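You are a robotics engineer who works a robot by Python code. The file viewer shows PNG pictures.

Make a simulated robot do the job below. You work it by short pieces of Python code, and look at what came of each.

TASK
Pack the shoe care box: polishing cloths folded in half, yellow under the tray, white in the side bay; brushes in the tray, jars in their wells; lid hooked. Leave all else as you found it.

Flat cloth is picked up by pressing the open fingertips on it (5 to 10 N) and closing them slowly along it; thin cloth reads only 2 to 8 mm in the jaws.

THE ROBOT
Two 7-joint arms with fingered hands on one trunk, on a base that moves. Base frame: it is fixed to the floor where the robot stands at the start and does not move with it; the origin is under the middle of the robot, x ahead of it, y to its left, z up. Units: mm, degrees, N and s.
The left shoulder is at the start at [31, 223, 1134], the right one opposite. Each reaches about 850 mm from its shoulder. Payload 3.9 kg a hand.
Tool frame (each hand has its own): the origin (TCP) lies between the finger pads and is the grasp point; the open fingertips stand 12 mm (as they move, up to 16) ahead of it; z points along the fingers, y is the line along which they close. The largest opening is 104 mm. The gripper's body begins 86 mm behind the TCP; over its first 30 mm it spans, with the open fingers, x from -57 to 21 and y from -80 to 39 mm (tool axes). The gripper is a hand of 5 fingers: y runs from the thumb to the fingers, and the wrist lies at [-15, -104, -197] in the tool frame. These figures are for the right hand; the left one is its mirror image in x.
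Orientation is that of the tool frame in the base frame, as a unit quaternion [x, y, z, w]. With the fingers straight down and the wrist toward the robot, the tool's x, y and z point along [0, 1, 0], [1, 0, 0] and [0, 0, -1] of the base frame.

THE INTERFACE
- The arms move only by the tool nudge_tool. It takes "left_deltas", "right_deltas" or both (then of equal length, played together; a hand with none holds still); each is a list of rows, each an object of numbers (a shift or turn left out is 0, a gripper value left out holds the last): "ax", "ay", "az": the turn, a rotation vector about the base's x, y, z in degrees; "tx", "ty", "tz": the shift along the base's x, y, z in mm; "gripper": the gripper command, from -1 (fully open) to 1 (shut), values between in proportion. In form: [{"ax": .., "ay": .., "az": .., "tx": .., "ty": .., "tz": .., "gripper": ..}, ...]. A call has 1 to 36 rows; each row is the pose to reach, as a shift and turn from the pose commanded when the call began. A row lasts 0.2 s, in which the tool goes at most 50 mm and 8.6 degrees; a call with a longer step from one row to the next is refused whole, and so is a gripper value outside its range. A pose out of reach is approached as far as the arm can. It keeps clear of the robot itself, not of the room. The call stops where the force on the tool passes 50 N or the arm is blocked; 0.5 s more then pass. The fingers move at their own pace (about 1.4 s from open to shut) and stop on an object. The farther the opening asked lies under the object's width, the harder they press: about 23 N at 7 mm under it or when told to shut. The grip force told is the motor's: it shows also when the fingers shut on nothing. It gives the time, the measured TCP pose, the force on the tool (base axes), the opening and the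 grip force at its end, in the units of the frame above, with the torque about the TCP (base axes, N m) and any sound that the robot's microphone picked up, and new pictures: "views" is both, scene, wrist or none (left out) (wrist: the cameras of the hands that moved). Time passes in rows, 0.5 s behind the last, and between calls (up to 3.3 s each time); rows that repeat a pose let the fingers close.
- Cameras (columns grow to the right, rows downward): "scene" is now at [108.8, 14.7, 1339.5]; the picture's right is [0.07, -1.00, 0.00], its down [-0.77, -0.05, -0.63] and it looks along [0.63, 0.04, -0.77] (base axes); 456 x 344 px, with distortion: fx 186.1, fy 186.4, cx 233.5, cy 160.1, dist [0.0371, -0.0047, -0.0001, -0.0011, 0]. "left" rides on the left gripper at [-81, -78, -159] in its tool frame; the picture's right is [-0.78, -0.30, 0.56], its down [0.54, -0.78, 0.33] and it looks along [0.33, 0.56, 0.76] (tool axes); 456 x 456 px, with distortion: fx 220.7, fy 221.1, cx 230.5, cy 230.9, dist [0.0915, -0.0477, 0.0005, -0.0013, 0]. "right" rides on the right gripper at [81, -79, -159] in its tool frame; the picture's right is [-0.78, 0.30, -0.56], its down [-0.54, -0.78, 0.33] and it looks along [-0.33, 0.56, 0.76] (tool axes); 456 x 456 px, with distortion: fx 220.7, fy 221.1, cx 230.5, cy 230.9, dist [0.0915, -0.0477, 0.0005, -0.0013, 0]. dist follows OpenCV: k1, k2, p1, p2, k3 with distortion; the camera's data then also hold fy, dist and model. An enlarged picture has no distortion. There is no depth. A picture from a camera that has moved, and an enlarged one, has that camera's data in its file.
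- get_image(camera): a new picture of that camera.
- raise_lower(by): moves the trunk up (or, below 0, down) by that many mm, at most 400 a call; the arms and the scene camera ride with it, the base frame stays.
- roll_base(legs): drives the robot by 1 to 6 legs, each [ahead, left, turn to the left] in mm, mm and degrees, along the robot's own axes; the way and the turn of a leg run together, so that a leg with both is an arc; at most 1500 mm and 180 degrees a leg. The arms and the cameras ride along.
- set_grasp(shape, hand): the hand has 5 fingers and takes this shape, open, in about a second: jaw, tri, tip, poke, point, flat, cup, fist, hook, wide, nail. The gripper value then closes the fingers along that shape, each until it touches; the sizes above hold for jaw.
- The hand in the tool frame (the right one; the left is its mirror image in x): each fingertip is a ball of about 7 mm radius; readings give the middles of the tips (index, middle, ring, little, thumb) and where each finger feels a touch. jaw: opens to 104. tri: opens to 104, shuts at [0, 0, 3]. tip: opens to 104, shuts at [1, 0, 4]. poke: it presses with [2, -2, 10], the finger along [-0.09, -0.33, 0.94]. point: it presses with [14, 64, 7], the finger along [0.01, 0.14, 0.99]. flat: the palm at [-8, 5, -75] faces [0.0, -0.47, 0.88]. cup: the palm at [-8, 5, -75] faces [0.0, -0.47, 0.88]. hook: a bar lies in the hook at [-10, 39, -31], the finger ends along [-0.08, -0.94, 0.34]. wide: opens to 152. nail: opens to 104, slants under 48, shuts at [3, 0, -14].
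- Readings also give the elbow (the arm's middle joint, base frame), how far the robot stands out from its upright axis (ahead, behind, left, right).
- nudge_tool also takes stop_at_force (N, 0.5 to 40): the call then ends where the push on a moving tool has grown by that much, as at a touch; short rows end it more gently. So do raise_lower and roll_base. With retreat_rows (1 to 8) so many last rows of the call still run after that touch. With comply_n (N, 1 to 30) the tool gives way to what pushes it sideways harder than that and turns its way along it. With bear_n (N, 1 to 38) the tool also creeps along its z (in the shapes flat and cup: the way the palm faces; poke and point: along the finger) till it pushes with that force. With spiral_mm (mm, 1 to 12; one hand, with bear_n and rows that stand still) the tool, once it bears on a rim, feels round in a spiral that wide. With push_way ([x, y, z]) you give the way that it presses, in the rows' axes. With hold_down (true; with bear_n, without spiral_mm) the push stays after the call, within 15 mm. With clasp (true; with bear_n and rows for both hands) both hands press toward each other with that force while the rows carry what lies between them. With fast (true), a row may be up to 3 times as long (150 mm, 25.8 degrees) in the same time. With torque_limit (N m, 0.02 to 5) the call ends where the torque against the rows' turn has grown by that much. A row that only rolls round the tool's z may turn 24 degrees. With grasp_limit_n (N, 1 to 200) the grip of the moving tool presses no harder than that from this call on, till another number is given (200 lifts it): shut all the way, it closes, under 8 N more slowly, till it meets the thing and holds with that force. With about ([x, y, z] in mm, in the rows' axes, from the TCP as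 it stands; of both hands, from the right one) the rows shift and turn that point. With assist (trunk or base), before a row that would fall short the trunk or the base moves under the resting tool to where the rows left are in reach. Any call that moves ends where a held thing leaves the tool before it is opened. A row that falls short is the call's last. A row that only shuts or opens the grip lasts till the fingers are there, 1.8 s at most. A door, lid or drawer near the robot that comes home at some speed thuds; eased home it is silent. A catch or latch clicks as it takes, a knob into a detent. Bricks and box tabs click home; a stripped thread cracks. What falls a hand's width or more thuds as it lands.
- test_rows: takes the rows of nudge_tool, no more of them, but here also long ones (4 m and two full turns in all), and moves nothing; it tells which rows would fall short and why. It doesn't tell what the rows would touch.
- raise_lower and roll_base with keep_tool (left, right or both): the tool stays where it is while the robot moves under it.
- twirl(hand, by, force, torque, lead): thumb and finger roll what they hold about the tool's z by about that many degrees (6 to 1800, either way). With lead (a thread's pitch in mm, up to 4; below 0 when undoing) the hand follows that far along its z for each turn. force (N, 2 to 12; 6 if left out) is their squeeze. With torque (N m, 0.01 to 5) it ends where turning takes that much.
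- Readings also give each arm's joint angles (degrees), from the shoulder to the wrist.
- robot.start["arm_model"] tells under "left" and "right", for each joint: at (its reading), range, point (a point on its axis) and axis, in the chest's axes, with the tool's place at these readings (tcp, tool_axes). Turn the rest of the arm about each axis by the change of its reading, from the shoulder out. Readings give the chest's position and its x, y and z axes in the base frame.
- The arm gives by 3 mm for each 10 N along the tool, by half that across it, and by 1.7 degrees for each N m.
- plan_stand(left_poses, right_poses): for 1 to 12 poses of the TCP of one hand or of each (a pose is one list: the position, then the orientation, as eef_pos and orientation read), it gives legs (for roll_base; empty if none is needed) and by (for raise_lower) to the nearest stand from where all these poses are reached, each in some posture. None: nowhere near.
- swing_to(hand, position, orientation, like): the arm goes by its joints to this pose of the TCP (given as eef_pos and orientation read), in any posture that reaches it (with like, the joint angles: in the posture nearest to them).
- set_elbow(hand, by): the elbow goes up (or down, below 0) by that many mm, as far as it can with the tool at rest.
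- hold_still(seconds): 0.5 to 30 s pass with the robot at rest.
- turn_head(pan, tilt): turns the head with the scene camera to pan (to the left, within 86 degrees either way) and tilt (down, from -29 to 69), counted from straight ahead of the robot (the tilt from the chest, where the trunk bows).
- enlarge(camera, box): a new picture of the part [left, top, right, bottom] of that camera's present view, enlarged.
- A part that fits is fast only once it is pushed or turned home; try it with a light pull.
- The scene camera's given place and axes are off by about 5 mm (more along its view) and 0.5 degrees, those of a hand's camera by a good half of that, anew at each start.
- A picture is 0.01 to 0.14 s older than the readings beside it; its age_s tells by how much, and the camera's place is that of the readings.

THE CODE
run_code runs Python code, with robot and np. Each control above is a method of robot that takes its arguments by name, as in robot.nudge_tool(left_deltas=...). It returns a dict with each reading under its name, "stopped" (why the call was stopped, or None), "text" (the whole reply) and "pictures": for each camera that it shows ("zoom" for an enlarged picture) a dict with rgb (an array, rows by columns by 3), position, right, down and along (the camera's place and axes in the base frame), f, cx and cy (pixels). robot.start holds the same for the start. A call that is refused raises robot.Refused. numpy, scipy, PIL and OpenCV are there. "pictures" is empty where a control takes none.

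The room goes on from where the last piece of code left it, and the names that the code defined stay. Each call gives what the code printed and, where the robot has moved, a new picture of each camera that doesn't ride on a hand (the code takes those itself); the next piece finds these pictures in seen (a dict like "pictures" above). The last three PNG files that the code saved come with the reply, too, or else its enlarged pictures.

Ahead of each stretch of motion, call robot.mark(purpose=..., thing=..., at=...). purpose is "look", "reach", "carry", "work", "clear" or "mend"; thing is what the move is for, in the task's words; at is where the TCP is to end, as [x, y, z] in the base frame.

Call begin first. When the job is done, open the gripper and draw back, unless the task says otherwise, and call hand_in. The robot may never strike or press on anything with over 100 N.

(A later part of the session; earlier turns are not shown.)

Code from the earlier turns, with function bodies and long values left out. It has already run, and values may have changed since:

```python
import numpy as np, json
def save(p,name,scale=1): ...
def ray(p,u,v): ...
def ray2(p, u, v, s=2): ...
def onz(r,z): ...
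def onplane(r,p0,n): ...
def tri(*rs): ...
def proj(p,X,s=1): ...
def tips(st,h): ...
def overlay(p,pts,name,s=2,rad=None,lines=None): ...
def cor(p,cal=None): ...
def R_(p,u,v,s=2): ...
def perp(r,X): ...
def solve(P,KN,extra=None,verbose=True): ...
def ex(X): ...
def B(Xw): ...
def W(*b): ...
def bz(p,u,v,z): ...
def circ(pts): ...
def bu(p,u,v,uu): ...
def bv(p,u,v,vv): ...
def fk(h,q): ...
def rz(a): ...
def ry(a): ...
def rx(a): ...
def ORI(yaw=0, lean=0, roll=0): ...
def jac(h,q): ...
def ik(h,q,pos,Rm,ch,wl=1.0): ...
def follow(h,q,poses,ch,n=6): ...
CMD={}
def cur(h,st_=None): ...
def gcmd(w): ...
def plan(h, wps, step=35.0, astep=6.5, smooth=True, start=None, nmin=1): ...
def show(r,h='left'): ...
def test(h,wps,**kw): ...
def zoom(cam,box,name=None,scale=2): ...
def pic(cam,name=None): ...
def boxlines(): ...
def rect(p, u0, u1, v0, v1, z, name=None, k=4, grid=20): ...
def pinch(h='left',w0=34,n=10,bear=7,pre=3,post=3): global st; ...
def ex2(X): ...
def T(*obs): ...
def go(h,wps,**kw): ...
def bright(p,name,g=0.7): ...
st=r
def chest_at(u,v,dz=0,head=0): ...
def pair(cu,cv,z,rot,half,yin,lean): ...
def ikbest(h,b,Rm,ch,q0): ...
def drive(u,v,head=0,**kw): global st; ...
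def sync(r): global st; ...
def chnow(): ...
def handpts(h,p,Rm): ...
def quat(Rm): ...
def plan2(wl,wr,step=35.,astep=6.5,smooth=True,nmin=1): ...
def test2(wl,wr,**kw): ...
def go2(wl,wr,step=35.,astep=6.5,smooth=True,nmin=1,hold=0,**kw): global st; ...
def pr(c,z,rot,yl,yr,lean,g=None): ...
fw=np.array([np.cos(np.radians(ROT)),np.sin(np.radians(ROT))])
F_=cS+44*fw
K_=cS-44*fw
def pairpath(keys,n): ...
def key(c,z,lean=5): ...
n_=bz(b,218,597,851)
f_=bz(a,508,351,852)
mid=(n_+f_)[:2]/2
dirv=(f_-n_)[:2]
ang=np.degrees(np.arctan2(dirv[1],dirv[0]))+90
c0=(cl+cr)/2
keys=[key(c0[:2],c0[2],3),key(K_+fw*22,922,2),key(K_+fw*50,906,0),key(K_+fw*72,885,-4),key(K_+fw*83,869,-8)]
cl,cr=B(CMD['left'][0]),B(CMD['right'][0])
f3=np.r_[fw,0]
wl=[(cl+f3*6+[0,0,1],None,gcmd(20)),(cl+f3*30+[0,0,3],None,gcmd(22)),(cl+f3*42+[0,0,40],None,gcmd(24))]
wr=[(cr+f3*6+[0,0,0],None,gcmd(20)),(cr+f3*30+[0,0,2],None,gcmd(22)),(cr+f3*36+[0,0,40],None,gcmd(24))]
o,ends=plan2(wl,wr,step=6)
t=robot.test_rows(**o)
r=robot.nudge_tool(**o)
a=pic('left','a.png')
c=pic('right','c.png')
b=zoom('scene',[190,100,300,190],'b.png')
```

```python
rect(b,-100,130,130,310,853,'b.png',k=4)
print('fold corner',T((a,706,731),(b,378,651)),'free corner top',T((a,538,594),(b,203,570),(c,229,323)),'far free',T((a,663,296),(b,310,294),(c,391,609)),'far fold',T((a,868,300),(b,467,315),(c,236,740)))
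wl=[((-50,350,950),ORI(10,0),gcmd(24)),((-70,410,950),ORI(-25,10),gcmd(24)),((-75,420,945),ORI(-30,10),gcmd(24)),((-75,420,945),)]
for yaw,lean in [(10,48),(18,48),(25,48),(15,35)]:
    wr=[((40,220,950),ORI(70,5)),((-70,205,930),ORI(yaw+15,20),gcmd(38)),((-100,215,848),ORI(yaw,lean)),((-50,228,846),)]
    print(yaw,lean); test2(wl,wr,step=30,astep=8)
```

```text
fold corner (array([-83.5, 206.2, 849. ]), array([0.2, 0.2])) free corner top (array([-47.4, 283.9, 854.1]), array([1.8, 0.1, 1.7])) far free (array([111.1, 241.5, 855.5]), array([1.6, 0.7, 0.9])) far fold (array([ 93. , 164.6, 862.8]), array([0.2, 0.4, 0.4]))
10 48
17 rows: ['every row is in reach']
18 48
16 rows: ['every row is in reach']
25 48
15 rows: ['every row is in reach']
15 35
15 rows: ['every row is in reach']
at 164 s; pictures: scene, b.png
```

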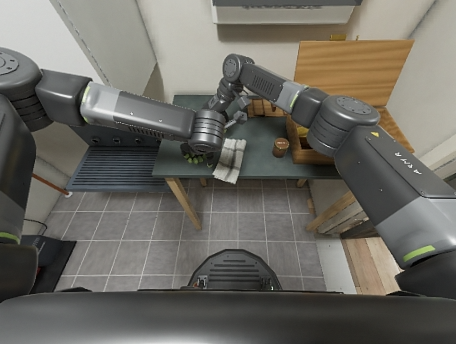

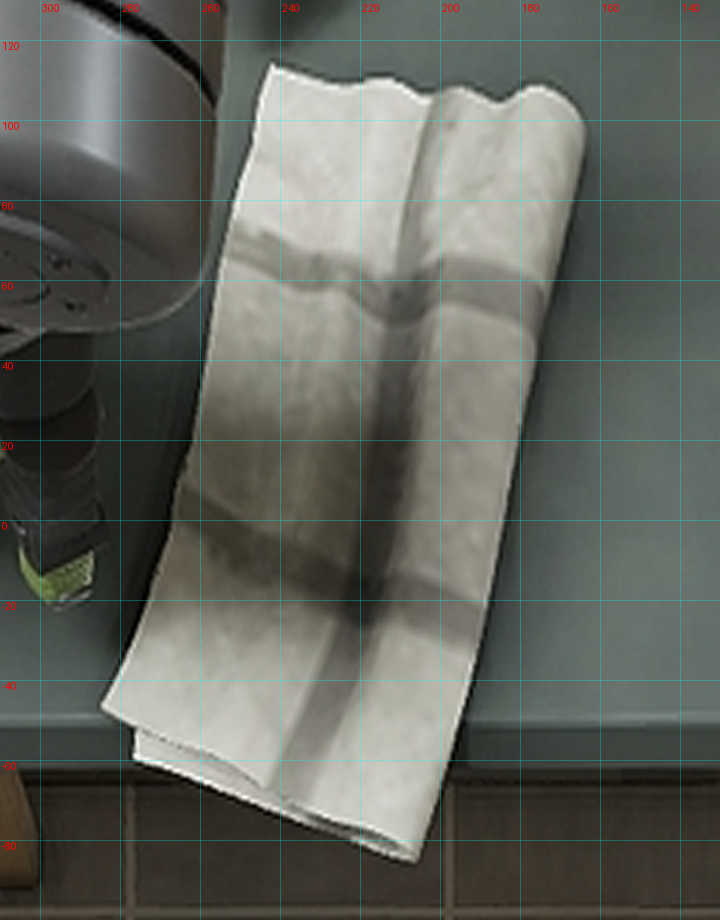

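```python
wl=[((-50,350,950),ORI(10,0),gcmd(24)),((-65,420,955),ORI(-25,8),gcmd(24)),((-70,440,955),ORI(-30,10),gcmd(24))]
for yaw in (-5,0,5):
    wr=[((40,225,950),ORI(65,5),gcmd(30)),((-72,222,915),ORI(yaw+15,28),gcmd(38)),((-92,234,849),ORI(yaw,48),gcmd(38))]
    ok=test2(wl+[wl[-1]],wr+[((-47,234,847),)],step=25,astep=7)
    if ok: break
print(yaw)
if ok:
    robot.mark(purpose='reach',thing='white polishing cloth, folded end',at=list(W(-57,234,857)))
    r=go2(wl,wr,step=22,astep=6,hold=1)
    print([B(t_).round() for t_ in tips(r,'right')])
    c=zoom('right',[26,120,306,400],'c.png'); b=zoom('scene',[190,125,290,203],'b.png')
```

```text
20 rows: ['every row is in reach']
-5
left B [-70.1 440.7 956.1] z [ 0.15 -0.09 -0.98] y [ 0.85 -0.49  0.18] F [-0.5 -0.8 -0.6] w 22.9 gf 0.1 elbow [-366.  746. 1210.] q [ 104   82 -122  136   46  -36   44] stop: None
    left joints allow a turn about the tool's z of: [10.0, -120.0]
    right joints allow a turn about the tool's z of: [50.0, -270.0]
right B [-91.1 234.2 848.8] z [ 0.74 -0.07 -0.67] y [ 0.67 -0.06  0.74] F [-0.1  0.1 -0.5] w 37.8 gf 0.0 elbow [-280.  -63.  913.] q [  28   11  -96  105  -59 -102   90]
[array([-69., 239., 865.]), array([-72., 222., 866.]), array([-75., 205., 868.]), array([-85., 191., 878.]), array([-106.,  235.,  827.])]
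at 170 s; pictures: scene, c.png, b.png
```

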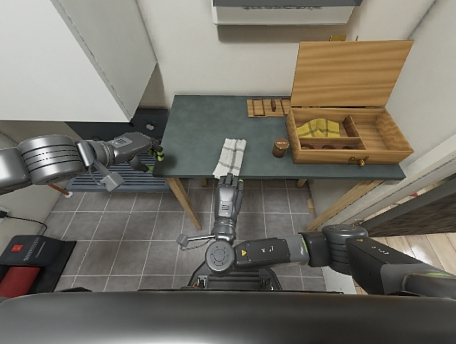

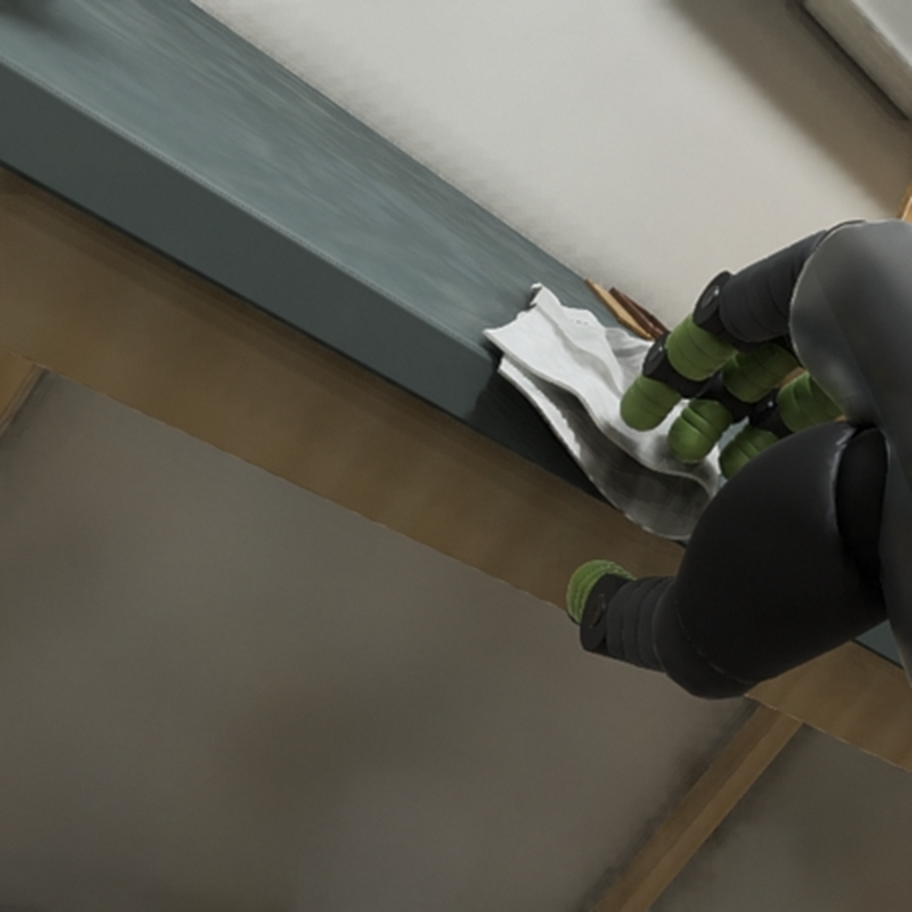

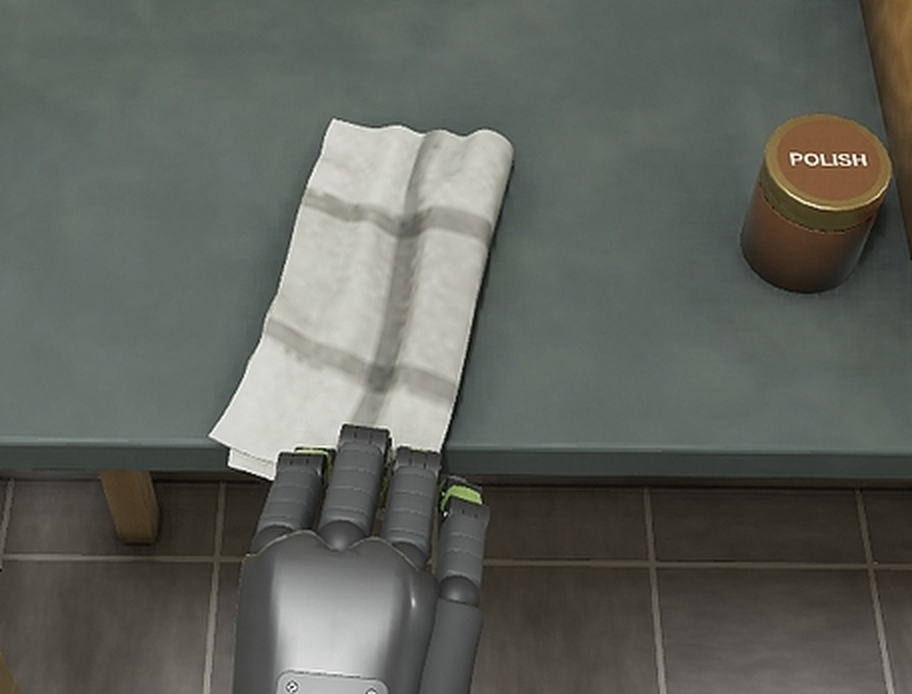

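```python
O=ORI(-5,48)
r=go('right',[((-80,235,848),O,gcmd(46)),((-43,236,848),O,gcmd(46))],step=8,stop_at_force=4)
print([B(t_).round() for t_ in tips(r,'right')])
c=zoom('right',[116,200,276,360],'a.png')
if not r['stopped']:
    r=go('right',[((-52,236,854),O,gcmd(18)),((-55,236,857),None,gcmd(5)),((-57,236,858),None,1.0)],step=1.6,hold=4,grasp_limit_n=12,smooth=False)
    print(r['right_fingertips'])
    c=zoom('right',[116,200,276,360],'c.png')
```

```text
right B [-42.9 236.3 848. ] z [ 0.74 -0.07 -0.67] y [ 0.66 -0.06  0.75] F [-0.  -0.4 -0.5] w 44.9 gf 0.0 elbow [-282.  -65.  915.] q [ 27  11 -87 100 -59 -93  89] stop: None
    right joints allow a turn about the tool's z of: [50.0, -290.0]
[array([-20., 240., 868.]), array([-21., 223., 868.]), array([-26., 207., 871.]), array([-34., 193., 880.]), array([-62., 236., 823.])]
right B [-57.3 234.  857. ] z [ 0.74 -0.06 -0.66] y [ 0.66 -0.06  0.75] F [0.8 0.4 0.9] w 10.4 gf 12.0 elbow [-287.  -64.  912.] q [ 26  11 -88 104 -60 -94  87] stop: None
    left_mean force: [-0.11, 0.17, 0.05]
    right_mean force: [0.28, 0.24, 0.33]
    right joints allow a turn about the tool's z of: [50.0, -210.0]
[[5.3, 9.6, 3.3], [-11.2, 9.3, 1.5], [-27.7, 7.2, 0.7], [-41.9, 9.2, -12.5], [0.9, -3.8, -0.2]]
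at 175 s; pictures: scene, a.png, c.png
```

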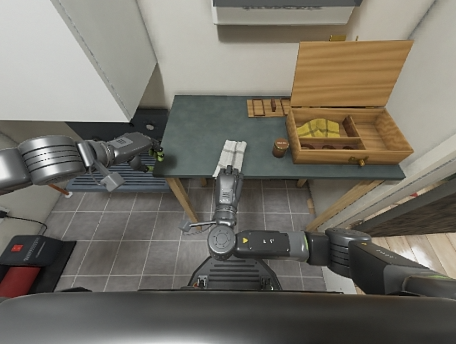

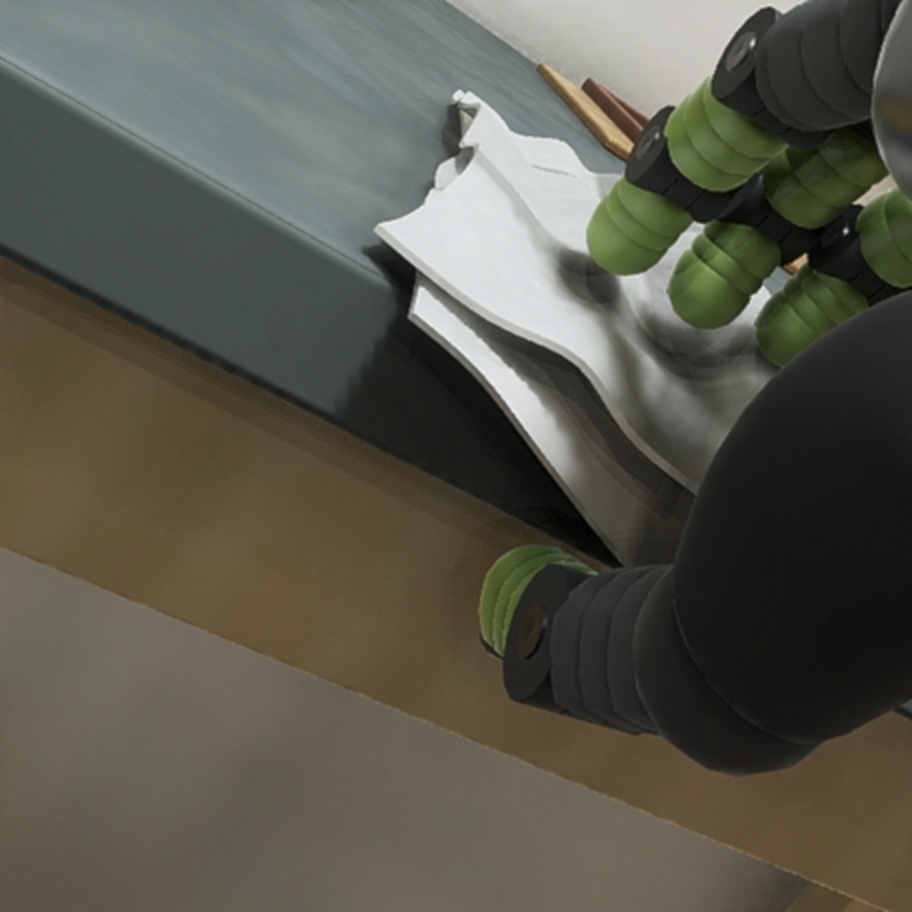

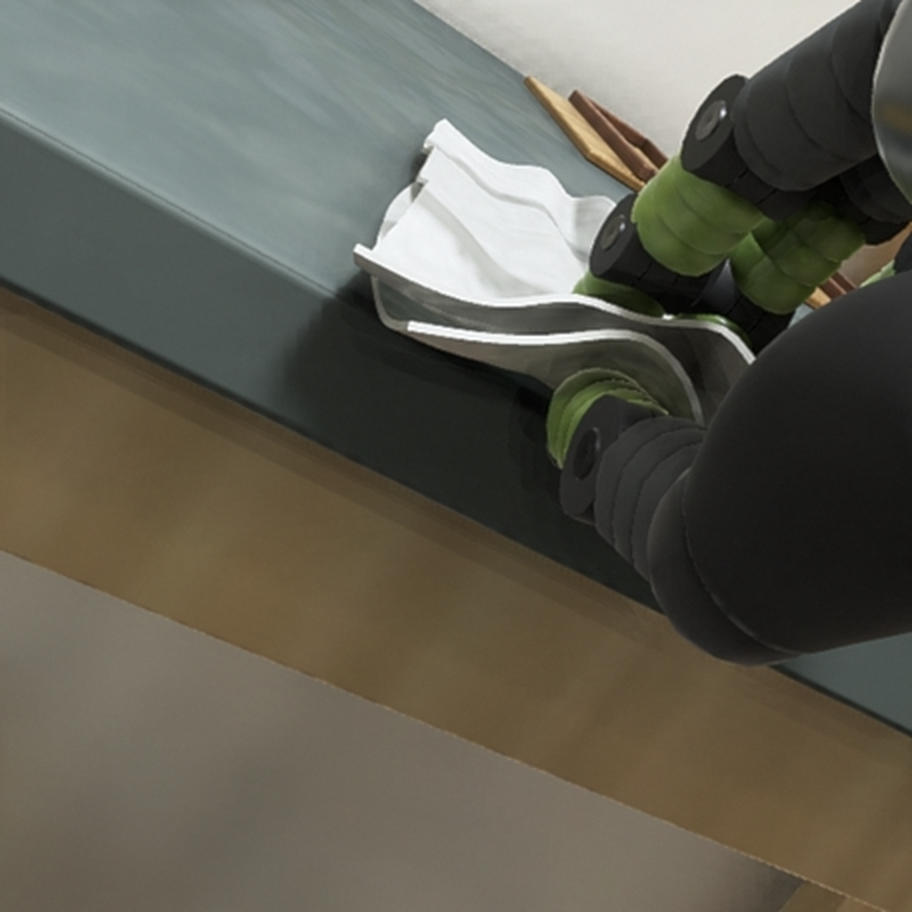

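```python
wp=[((-50,234,895),ORI(-5,42),1.0),((-15,222,975),ORI(-3,25)),((15,190,1050),ORI(0,15)),((25,60,1108),ORI(0,15)),((25,-180,1110),ORI(0,12)),((26,-289,1100),ORI(0,8,-3))]
lay=[((22,-289,1016),ORI(0,6,-3)),((85,-289,950),ORI(0,8,-4)),((153,-289,885),ORI(0,10,-5))]
t=test('right',wp+lay,step=35)
follow('right',st['right_joint angles'],[(str(i),w[0],w[1]) for i,w in enumerate(wp+lay)],chnow(),n=3)
if 'every row is in reach' in t['text']:
    robot.mark(purpose='carry',thing='white polishing cloth, to the side bay',at=list(W(153,-289,885)))
    r=go('right',wp,step=24,hold=2)
    c=pic('right','c.png'); b=zoom('scene',[290,60,456,200],'b.png')
```

```text
28 rows: ['every row is in reach', 'right fingertips at the last pose, as now bent (base frame): [[615.0, 19.0, 883.0], [615.0, 3.0, 886.0], [614.0, -14.0, 888.0], [615.0, -27.0, 902.0], [601.0, 13.0, 884.0]]']
0          err   0.0 q [ 28  11 -83 112 -51 -96  78] elbow [-274.  -71.  916.] wrist [-261.  228.  969.]
1          err   0.0 q [  37    7  -63  122  -22 -105   58] elbow [-226.  -47.  944.] wrist [-195.  207. 1107.]
2          err   0.0 q [  47    4  -45  121   -2 -114   44] elbow [-181.  -32.  985.] wrist [-138.  165. 1211.]
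3          err   0.0 q [  54   24  -31  128   23 -114   43] elbow [-173. -151. 1034.] wrist [-128.   35. 1269.]
4          err   0.0 q [ 35  50   6 118  50 -98  17] elbow [-290. -277. 1039.] wrist [-119. -205. 1278.]
5          err   0.0 q [ 32  56  13 102  55 -94   1] elbow [-315. -301. 1059.] wrist [-106. -304. 1279.]
6          err   0.0 q [ 19  51  17 103  51 -86  -2] elbow [-345. -285. 1016.] wrist [-104. -304. 1200.]
7          err   0.0 q [ 24  44   8  91  43 -74  -7] elbow [-317. -258.  997.] wrist [ -47. -300. 1129.]
8          err   0.0 q [ 33  37   1  71  38 -59 -14] elbow [-272. -224.  991.] wrist [  14. -297. 1060.]
right B [  23.6 -289.7 1101.2] z [ 0.14 -0.05 -0.99] y [0.99 0.   0.14] F [0.4 0.4 0.4] w 5.7 gf 12.2 elbow [-379. -344. 1157.] q [ 27  79  -4 102  72 -71  13] stop: None
    left_mean force: [0.08, -0.02, 0.31]
    right_mean force: [0.07, -0.23, -0.08]
    right joints allow a turn about the tool's z of: [70.0, -160.0]
at 183 s; pictures: scene, c.png, b.png
```

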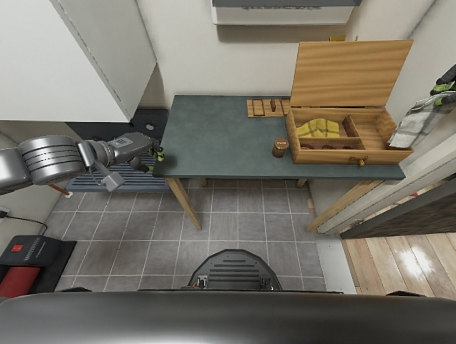

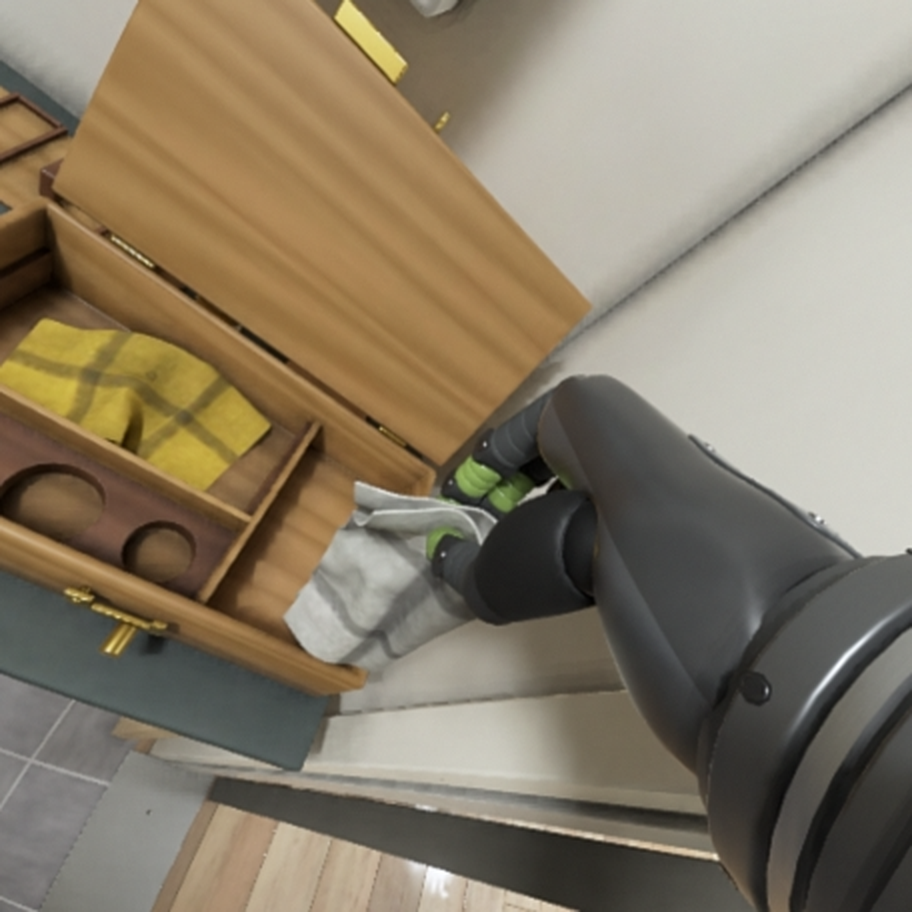

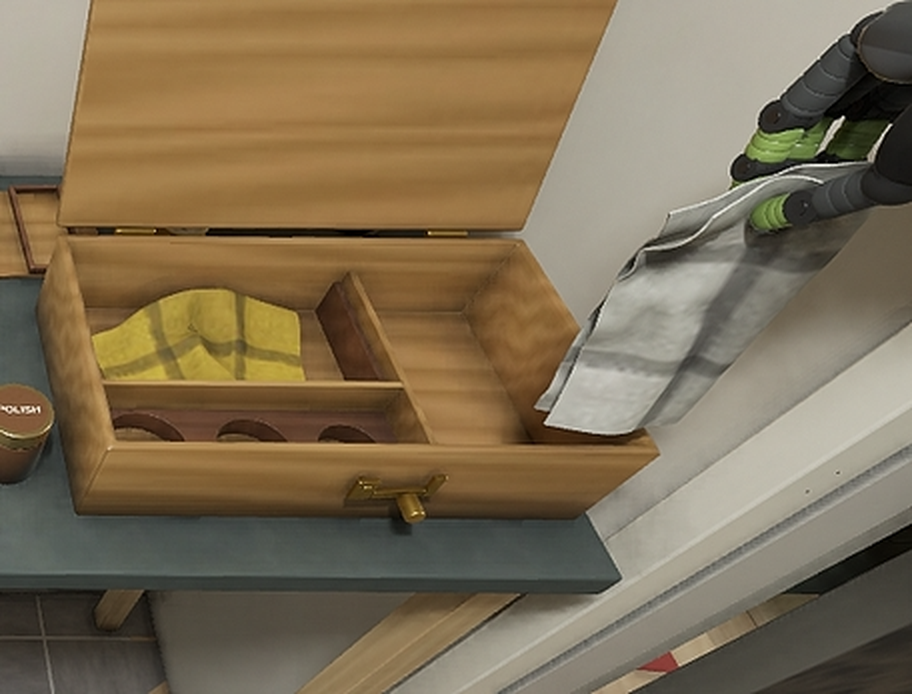

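```python
print('free corner',T((c,285,618),(b,546,424)),'fold corner',T((c,372,671),(b,655,426)),'top free',T((c,355,483),(b,669,213)),'bulge',T((c,330,662),(b,620,435)))
overlay(cor(c),[],'c.png',lines=boxlines())
```

```text
free corner (array([  13.4, -279.2,  941.2]), array([0.6, 0.6])) fold corner (array([   8.5, -347.8,  943.3]), array([2.5, 2.5])) top free (array([  23.5, -239.7, 1098.1]), array([0.4, 0.4])) bulge (array([   0.3, -317. ,  946.2]), array([0.3, 0.3]))
at 183 s; pictures: c.png
```

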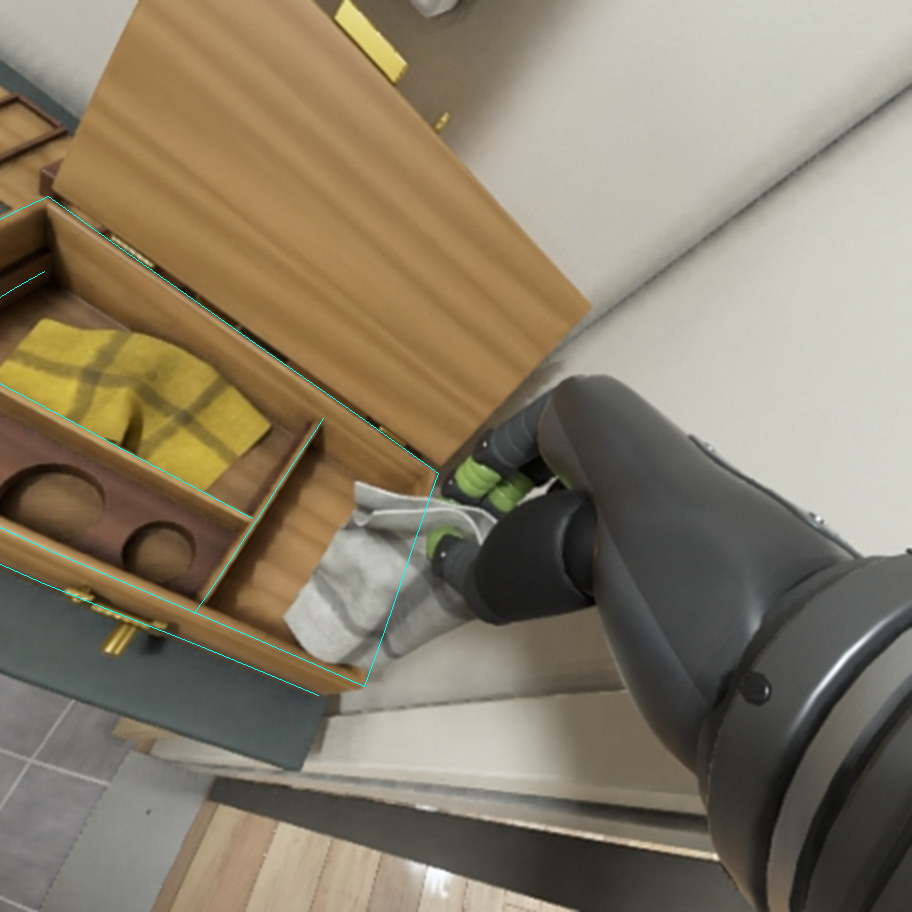

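```python
wp=[((42,-274,1095),ORI(0,6,0)),((40,-273,1045),ORI(0,6,0)),((36,-274,1016),ORI(0,6,-1)),((75,-281,970),ORI(0,7,-3))]
r=go('right',wp,step=12)
c=pic('right','a.png'); b=zoom('scene',[330,85,440,180],'b.png')
```

```text
right B [  76.5 -279.8  967.6] z [ 0.11 -0.06 -0.99] y [0.99 0.   0.11] F [ 0.   0.1 -0.1] w 5.7 gf 12.1 elbow [-342. -314. 1090.] q [ 28  65 -16  94  57 -62  10] stop: None
    right joints allow a turn about the tool's z of: [90.0, -110.0]
at 189 s; pictures: scene, a.png, b.png
```

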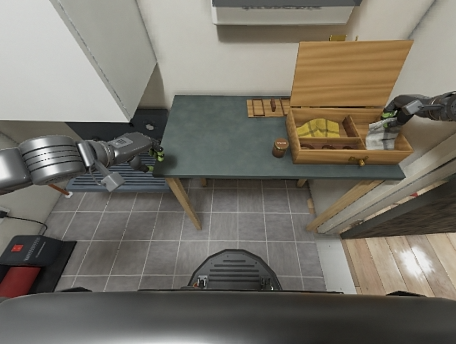

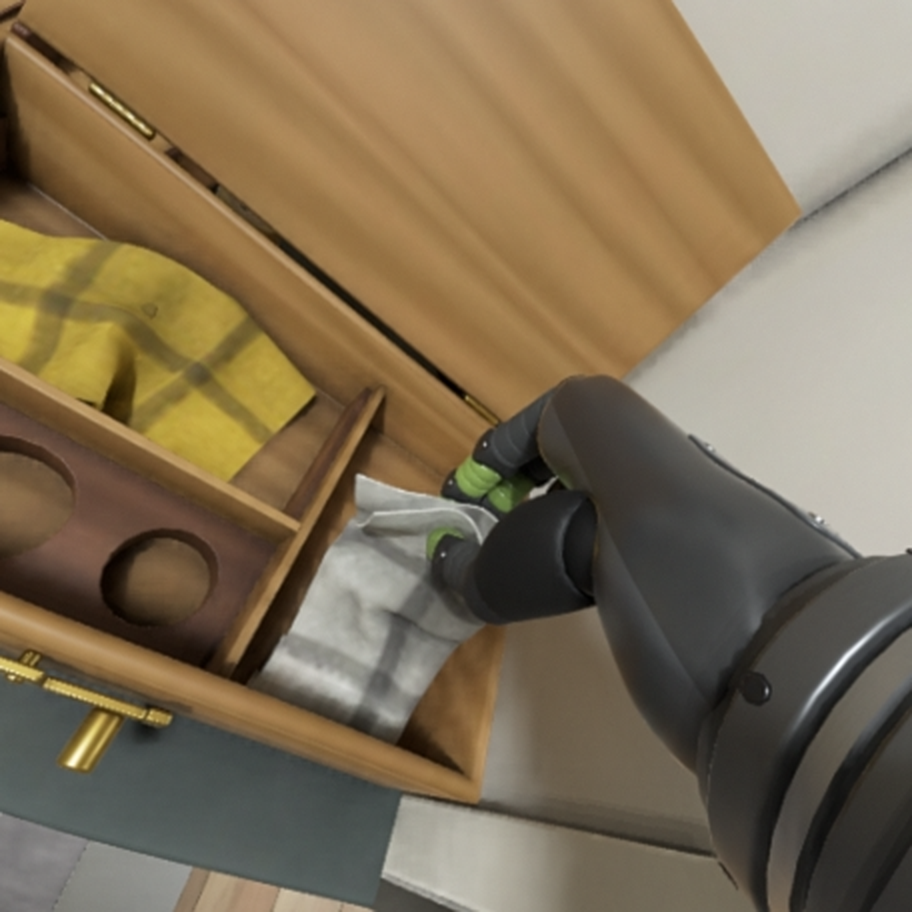

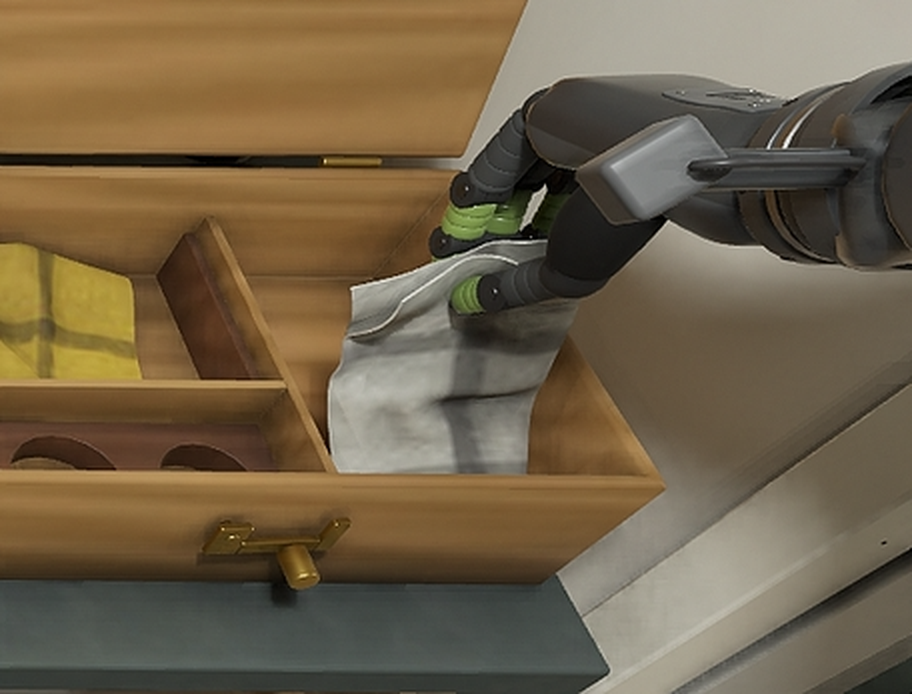

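```python
import inspect
p=pic('scene','s.png'); pr_=pic('right','r.png')
```

```text
at 189 s; pictures: s.png, r.png
```

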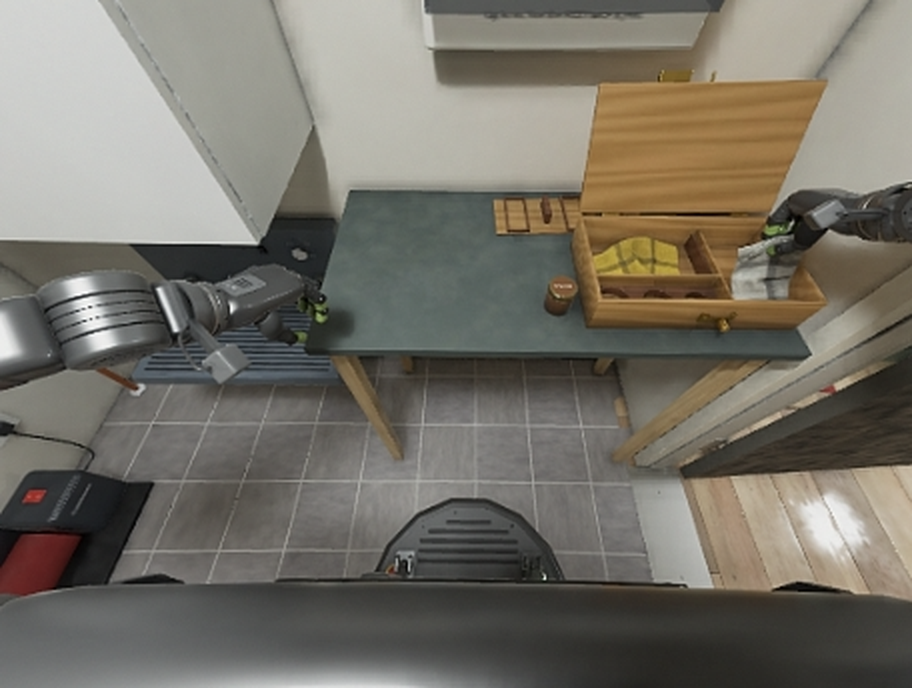

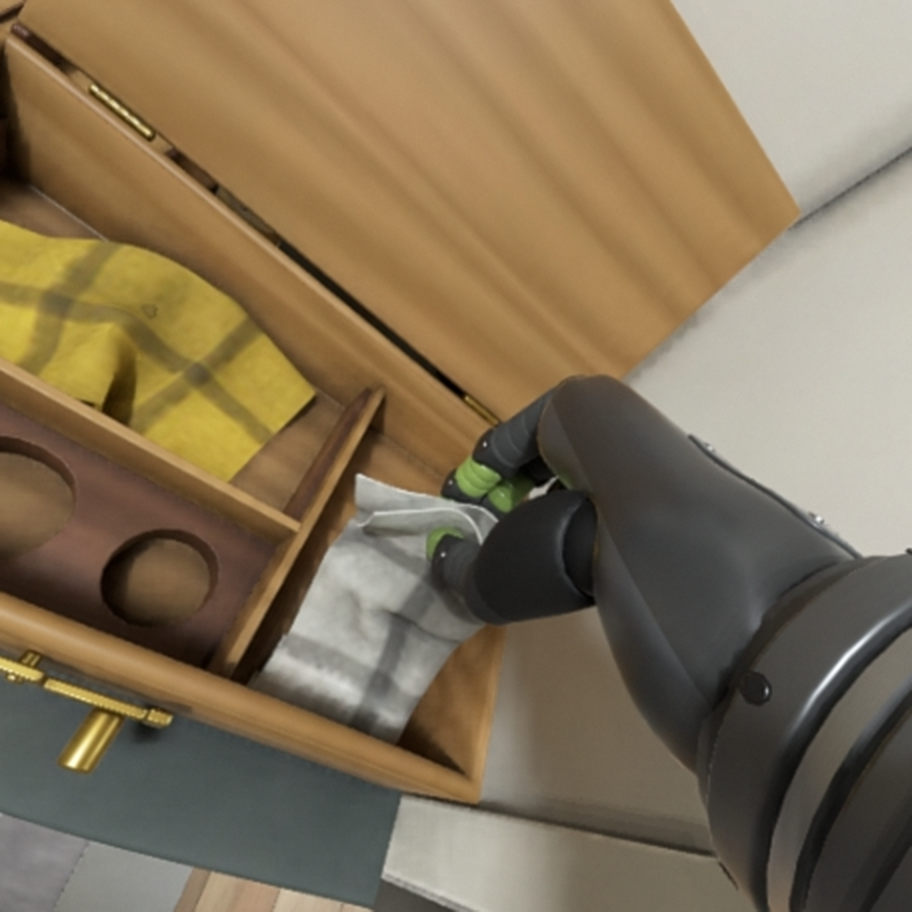

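```python
robot.mark(purpose='carry',thing='white polishing cloth',at=W(153,-290,885).tolist())
r=go('right',[((115,-285,942),ORI(0,8,-4),None),((143,-289,910),ORI(0,9,-5),None),((152,-290,886),ORI(0,10,-5),None)],step=14,stop_at_force=8)
print(B(tips(st,'right')).round())
pr_=pic('right','r.png'); z=zoom('scene',[340,90,420,170],'z.png')
```

```text
right B [ 153.2 -291.   887.5] z [ 0.17 -0.09 -0.98] y [0.98 0.   0.17] F [-0.2 -0.1 -0.3] w 5.7 gf 12.0 elbow [-287. -269. 1043.] q [ 36  50 -22  72  49 -50   0] stop: None
    right joints allow a turn about the tool's z of: [120.0, -60.0]
Traceback (most recent call last):
  File "code82", line 3, in <module>
    print(B(tips(st,'right')).round())
          ~^^^^^^^^^^^^^^^^^^
  File "code14", line 6, in B
    def B(Xw): return RB.T@(np.array(Xw,float)-OB)
                      ~~~~^^~~~~~~~~~~~~~~~~~~~~~~
ValueError: matmul: Input operand 1 has a mismatch in its core dimension 0, with gufunc signature (n?,k),(k,m?)->(n?,m?) (size 5 is different from 3)
at 194 s; pictures: scene
```

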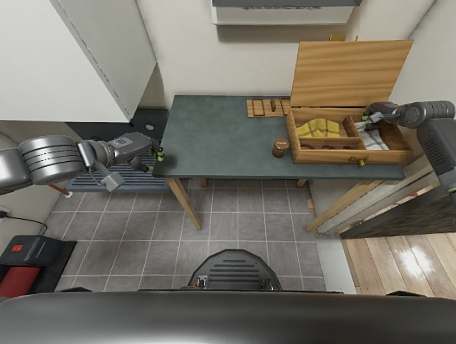

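```python
def btips(h): return np.array([B(t) for t in tips(st,h)]).round()
print(btips('right'))
pr_=pic('right','r.png'); z=zoom('scene',[340,95,420,175],'z.png')
```

```text
[[ 164. -287.  885.]
 [ 160. -302.  887.]
 [ 158. -319.  890.]
 [ 158. -332.  904.]
 [ 150. -289.  887.]]
at 196 s; pictures: r.png, z.png
```

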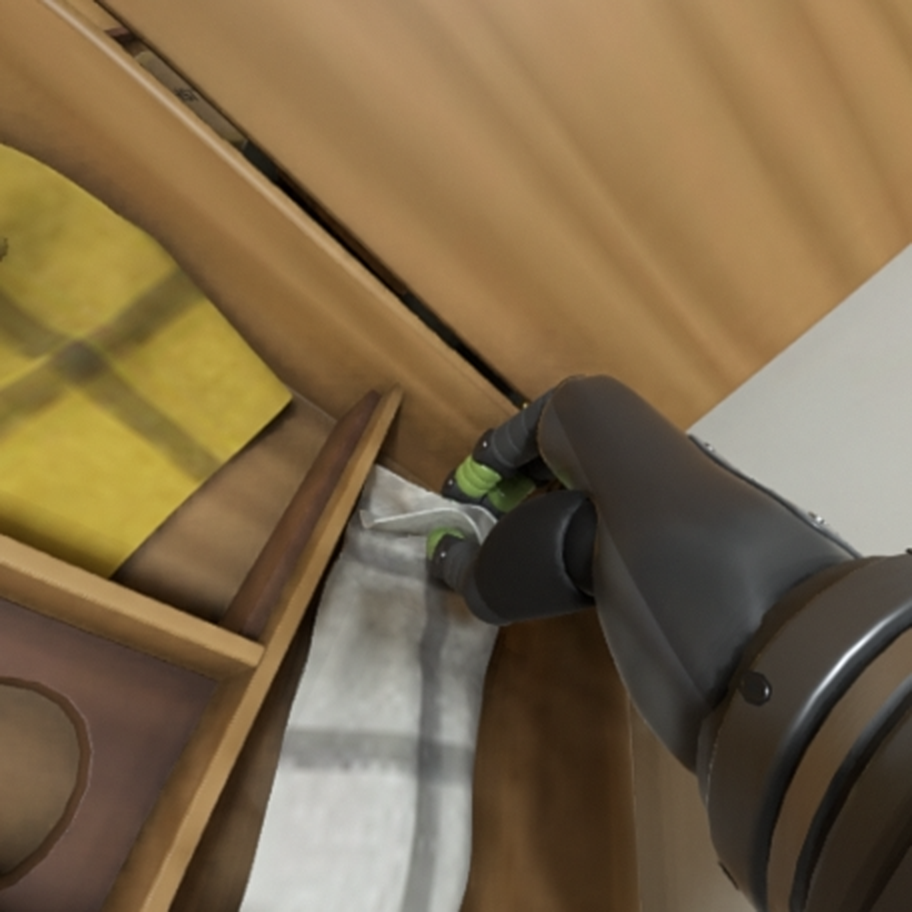

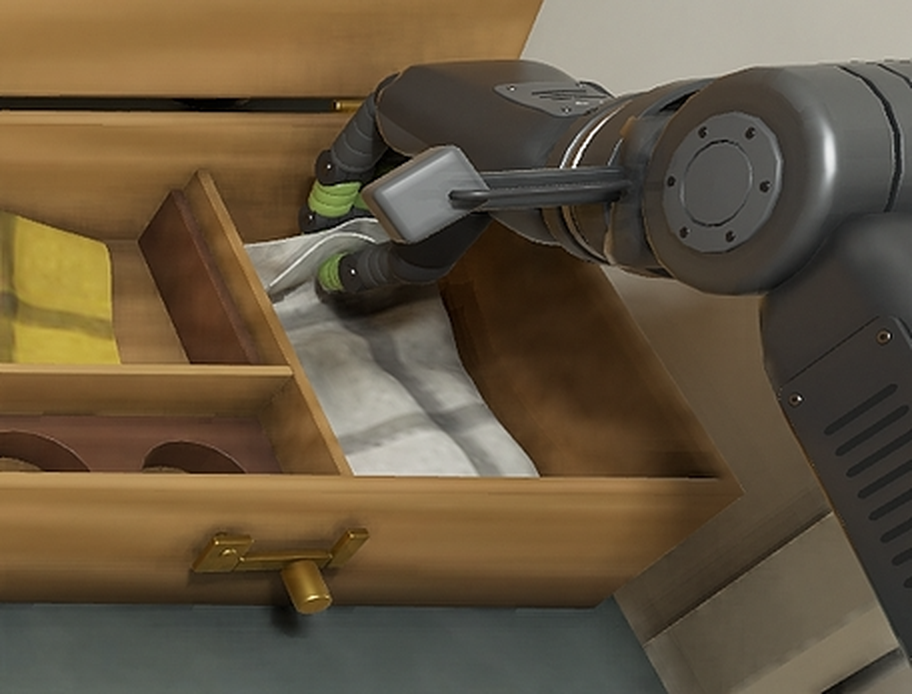

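```python
robot.mark(purpose='clear',thing='white polishing cloth',at=W(150,-289,975).tolist())
r=go('right',[((155,-290,883),ORI(0,16,-5),gcmd(18)),((166,-290,890),ORI(0,22,-5),gcmd(18)),((171,-290,915),ORI(0,22,-4),gcmd(18)),((150,-289,975),ORI(0,18,-2),gcmd(24))],step=12,astep=3,stop_at_force=7)
pr_=pic('right','r.png'); z=zoom('scene',[340,95,420,175],'z.png')
```

```text
right B [ 149.8 -286.8  974.1] z [ 0.32 -0.03 -0.95] y [ 0.95 -0.    0.32] F [-0.9  0.4 -0.2] w 24.2 gf 0.1 elbow [-308. -292. 1061.] q [ 34  56 -17  82  54 -50   4] stop: None
    right joints allow a turn about the tool's z of: [150.0, -80.0]
at 201 s; pictures: scene, r.png, z.png
```

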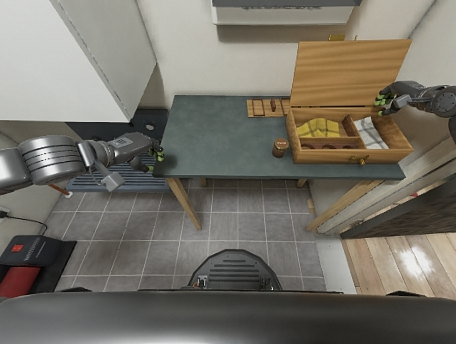

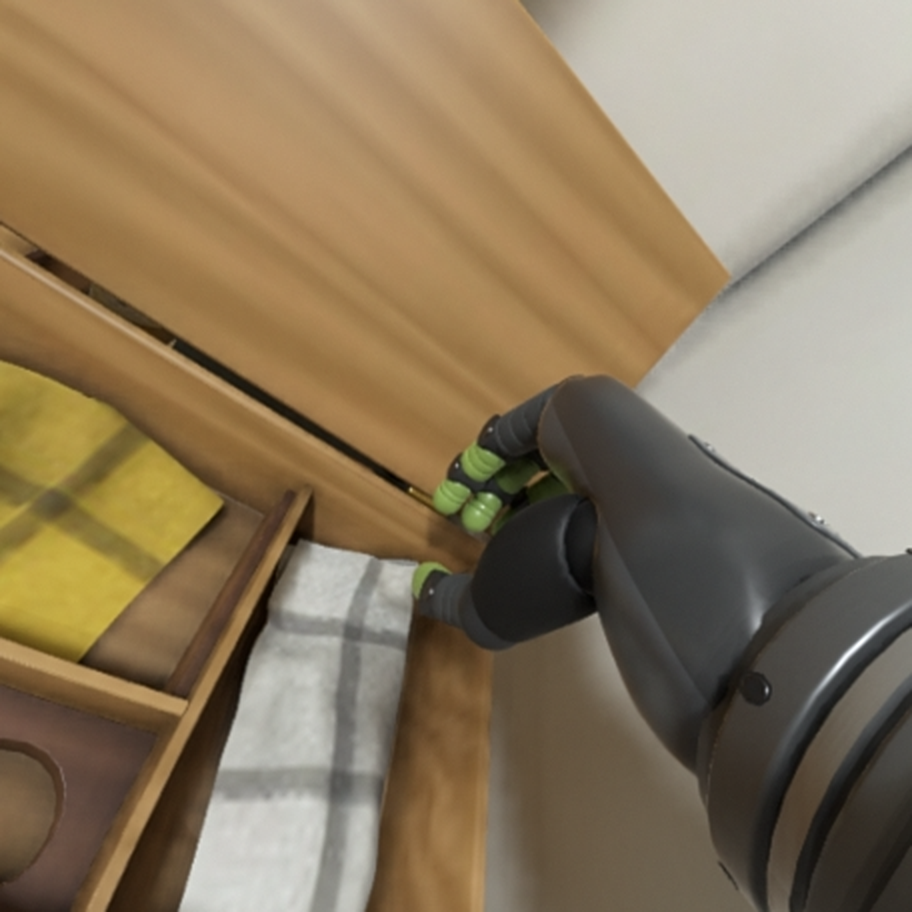

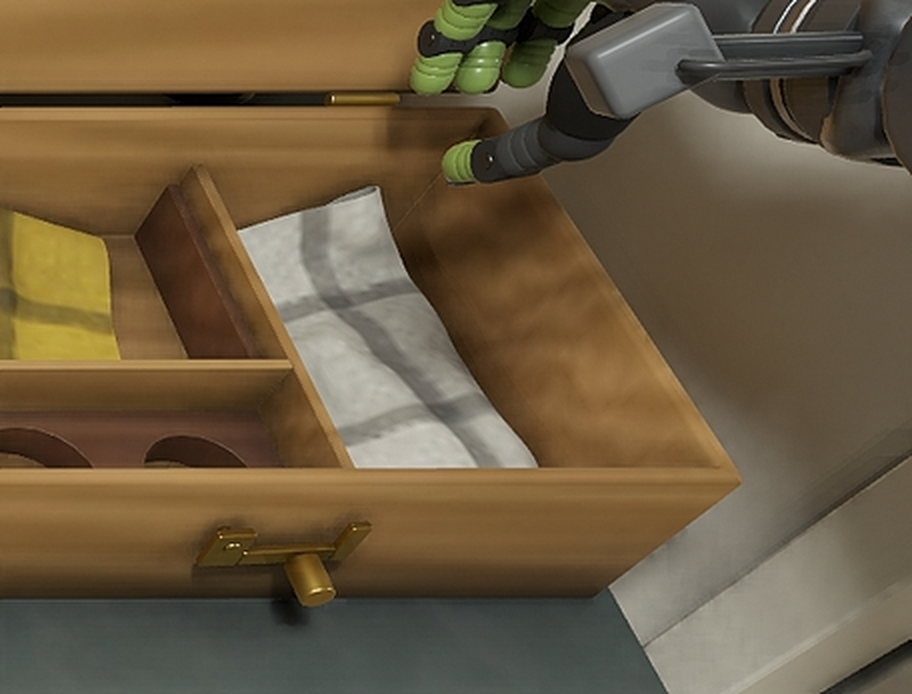

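```python
print(T((z,378,187),(pr_,417,565)))
zr=zoom('right',[60,250,240,456],'zr.png')
zy=zoom('scene',[285,100,365,170],'zy.png')
zr2=zoom('right',[0,160,170,350],'zr2.png')
```

```text
(array([ 194.9, -317.7,  895.9]), array([0.7, 0.7]))
at 201 s; pictures: zr.png, zy.png, zr2.png
```

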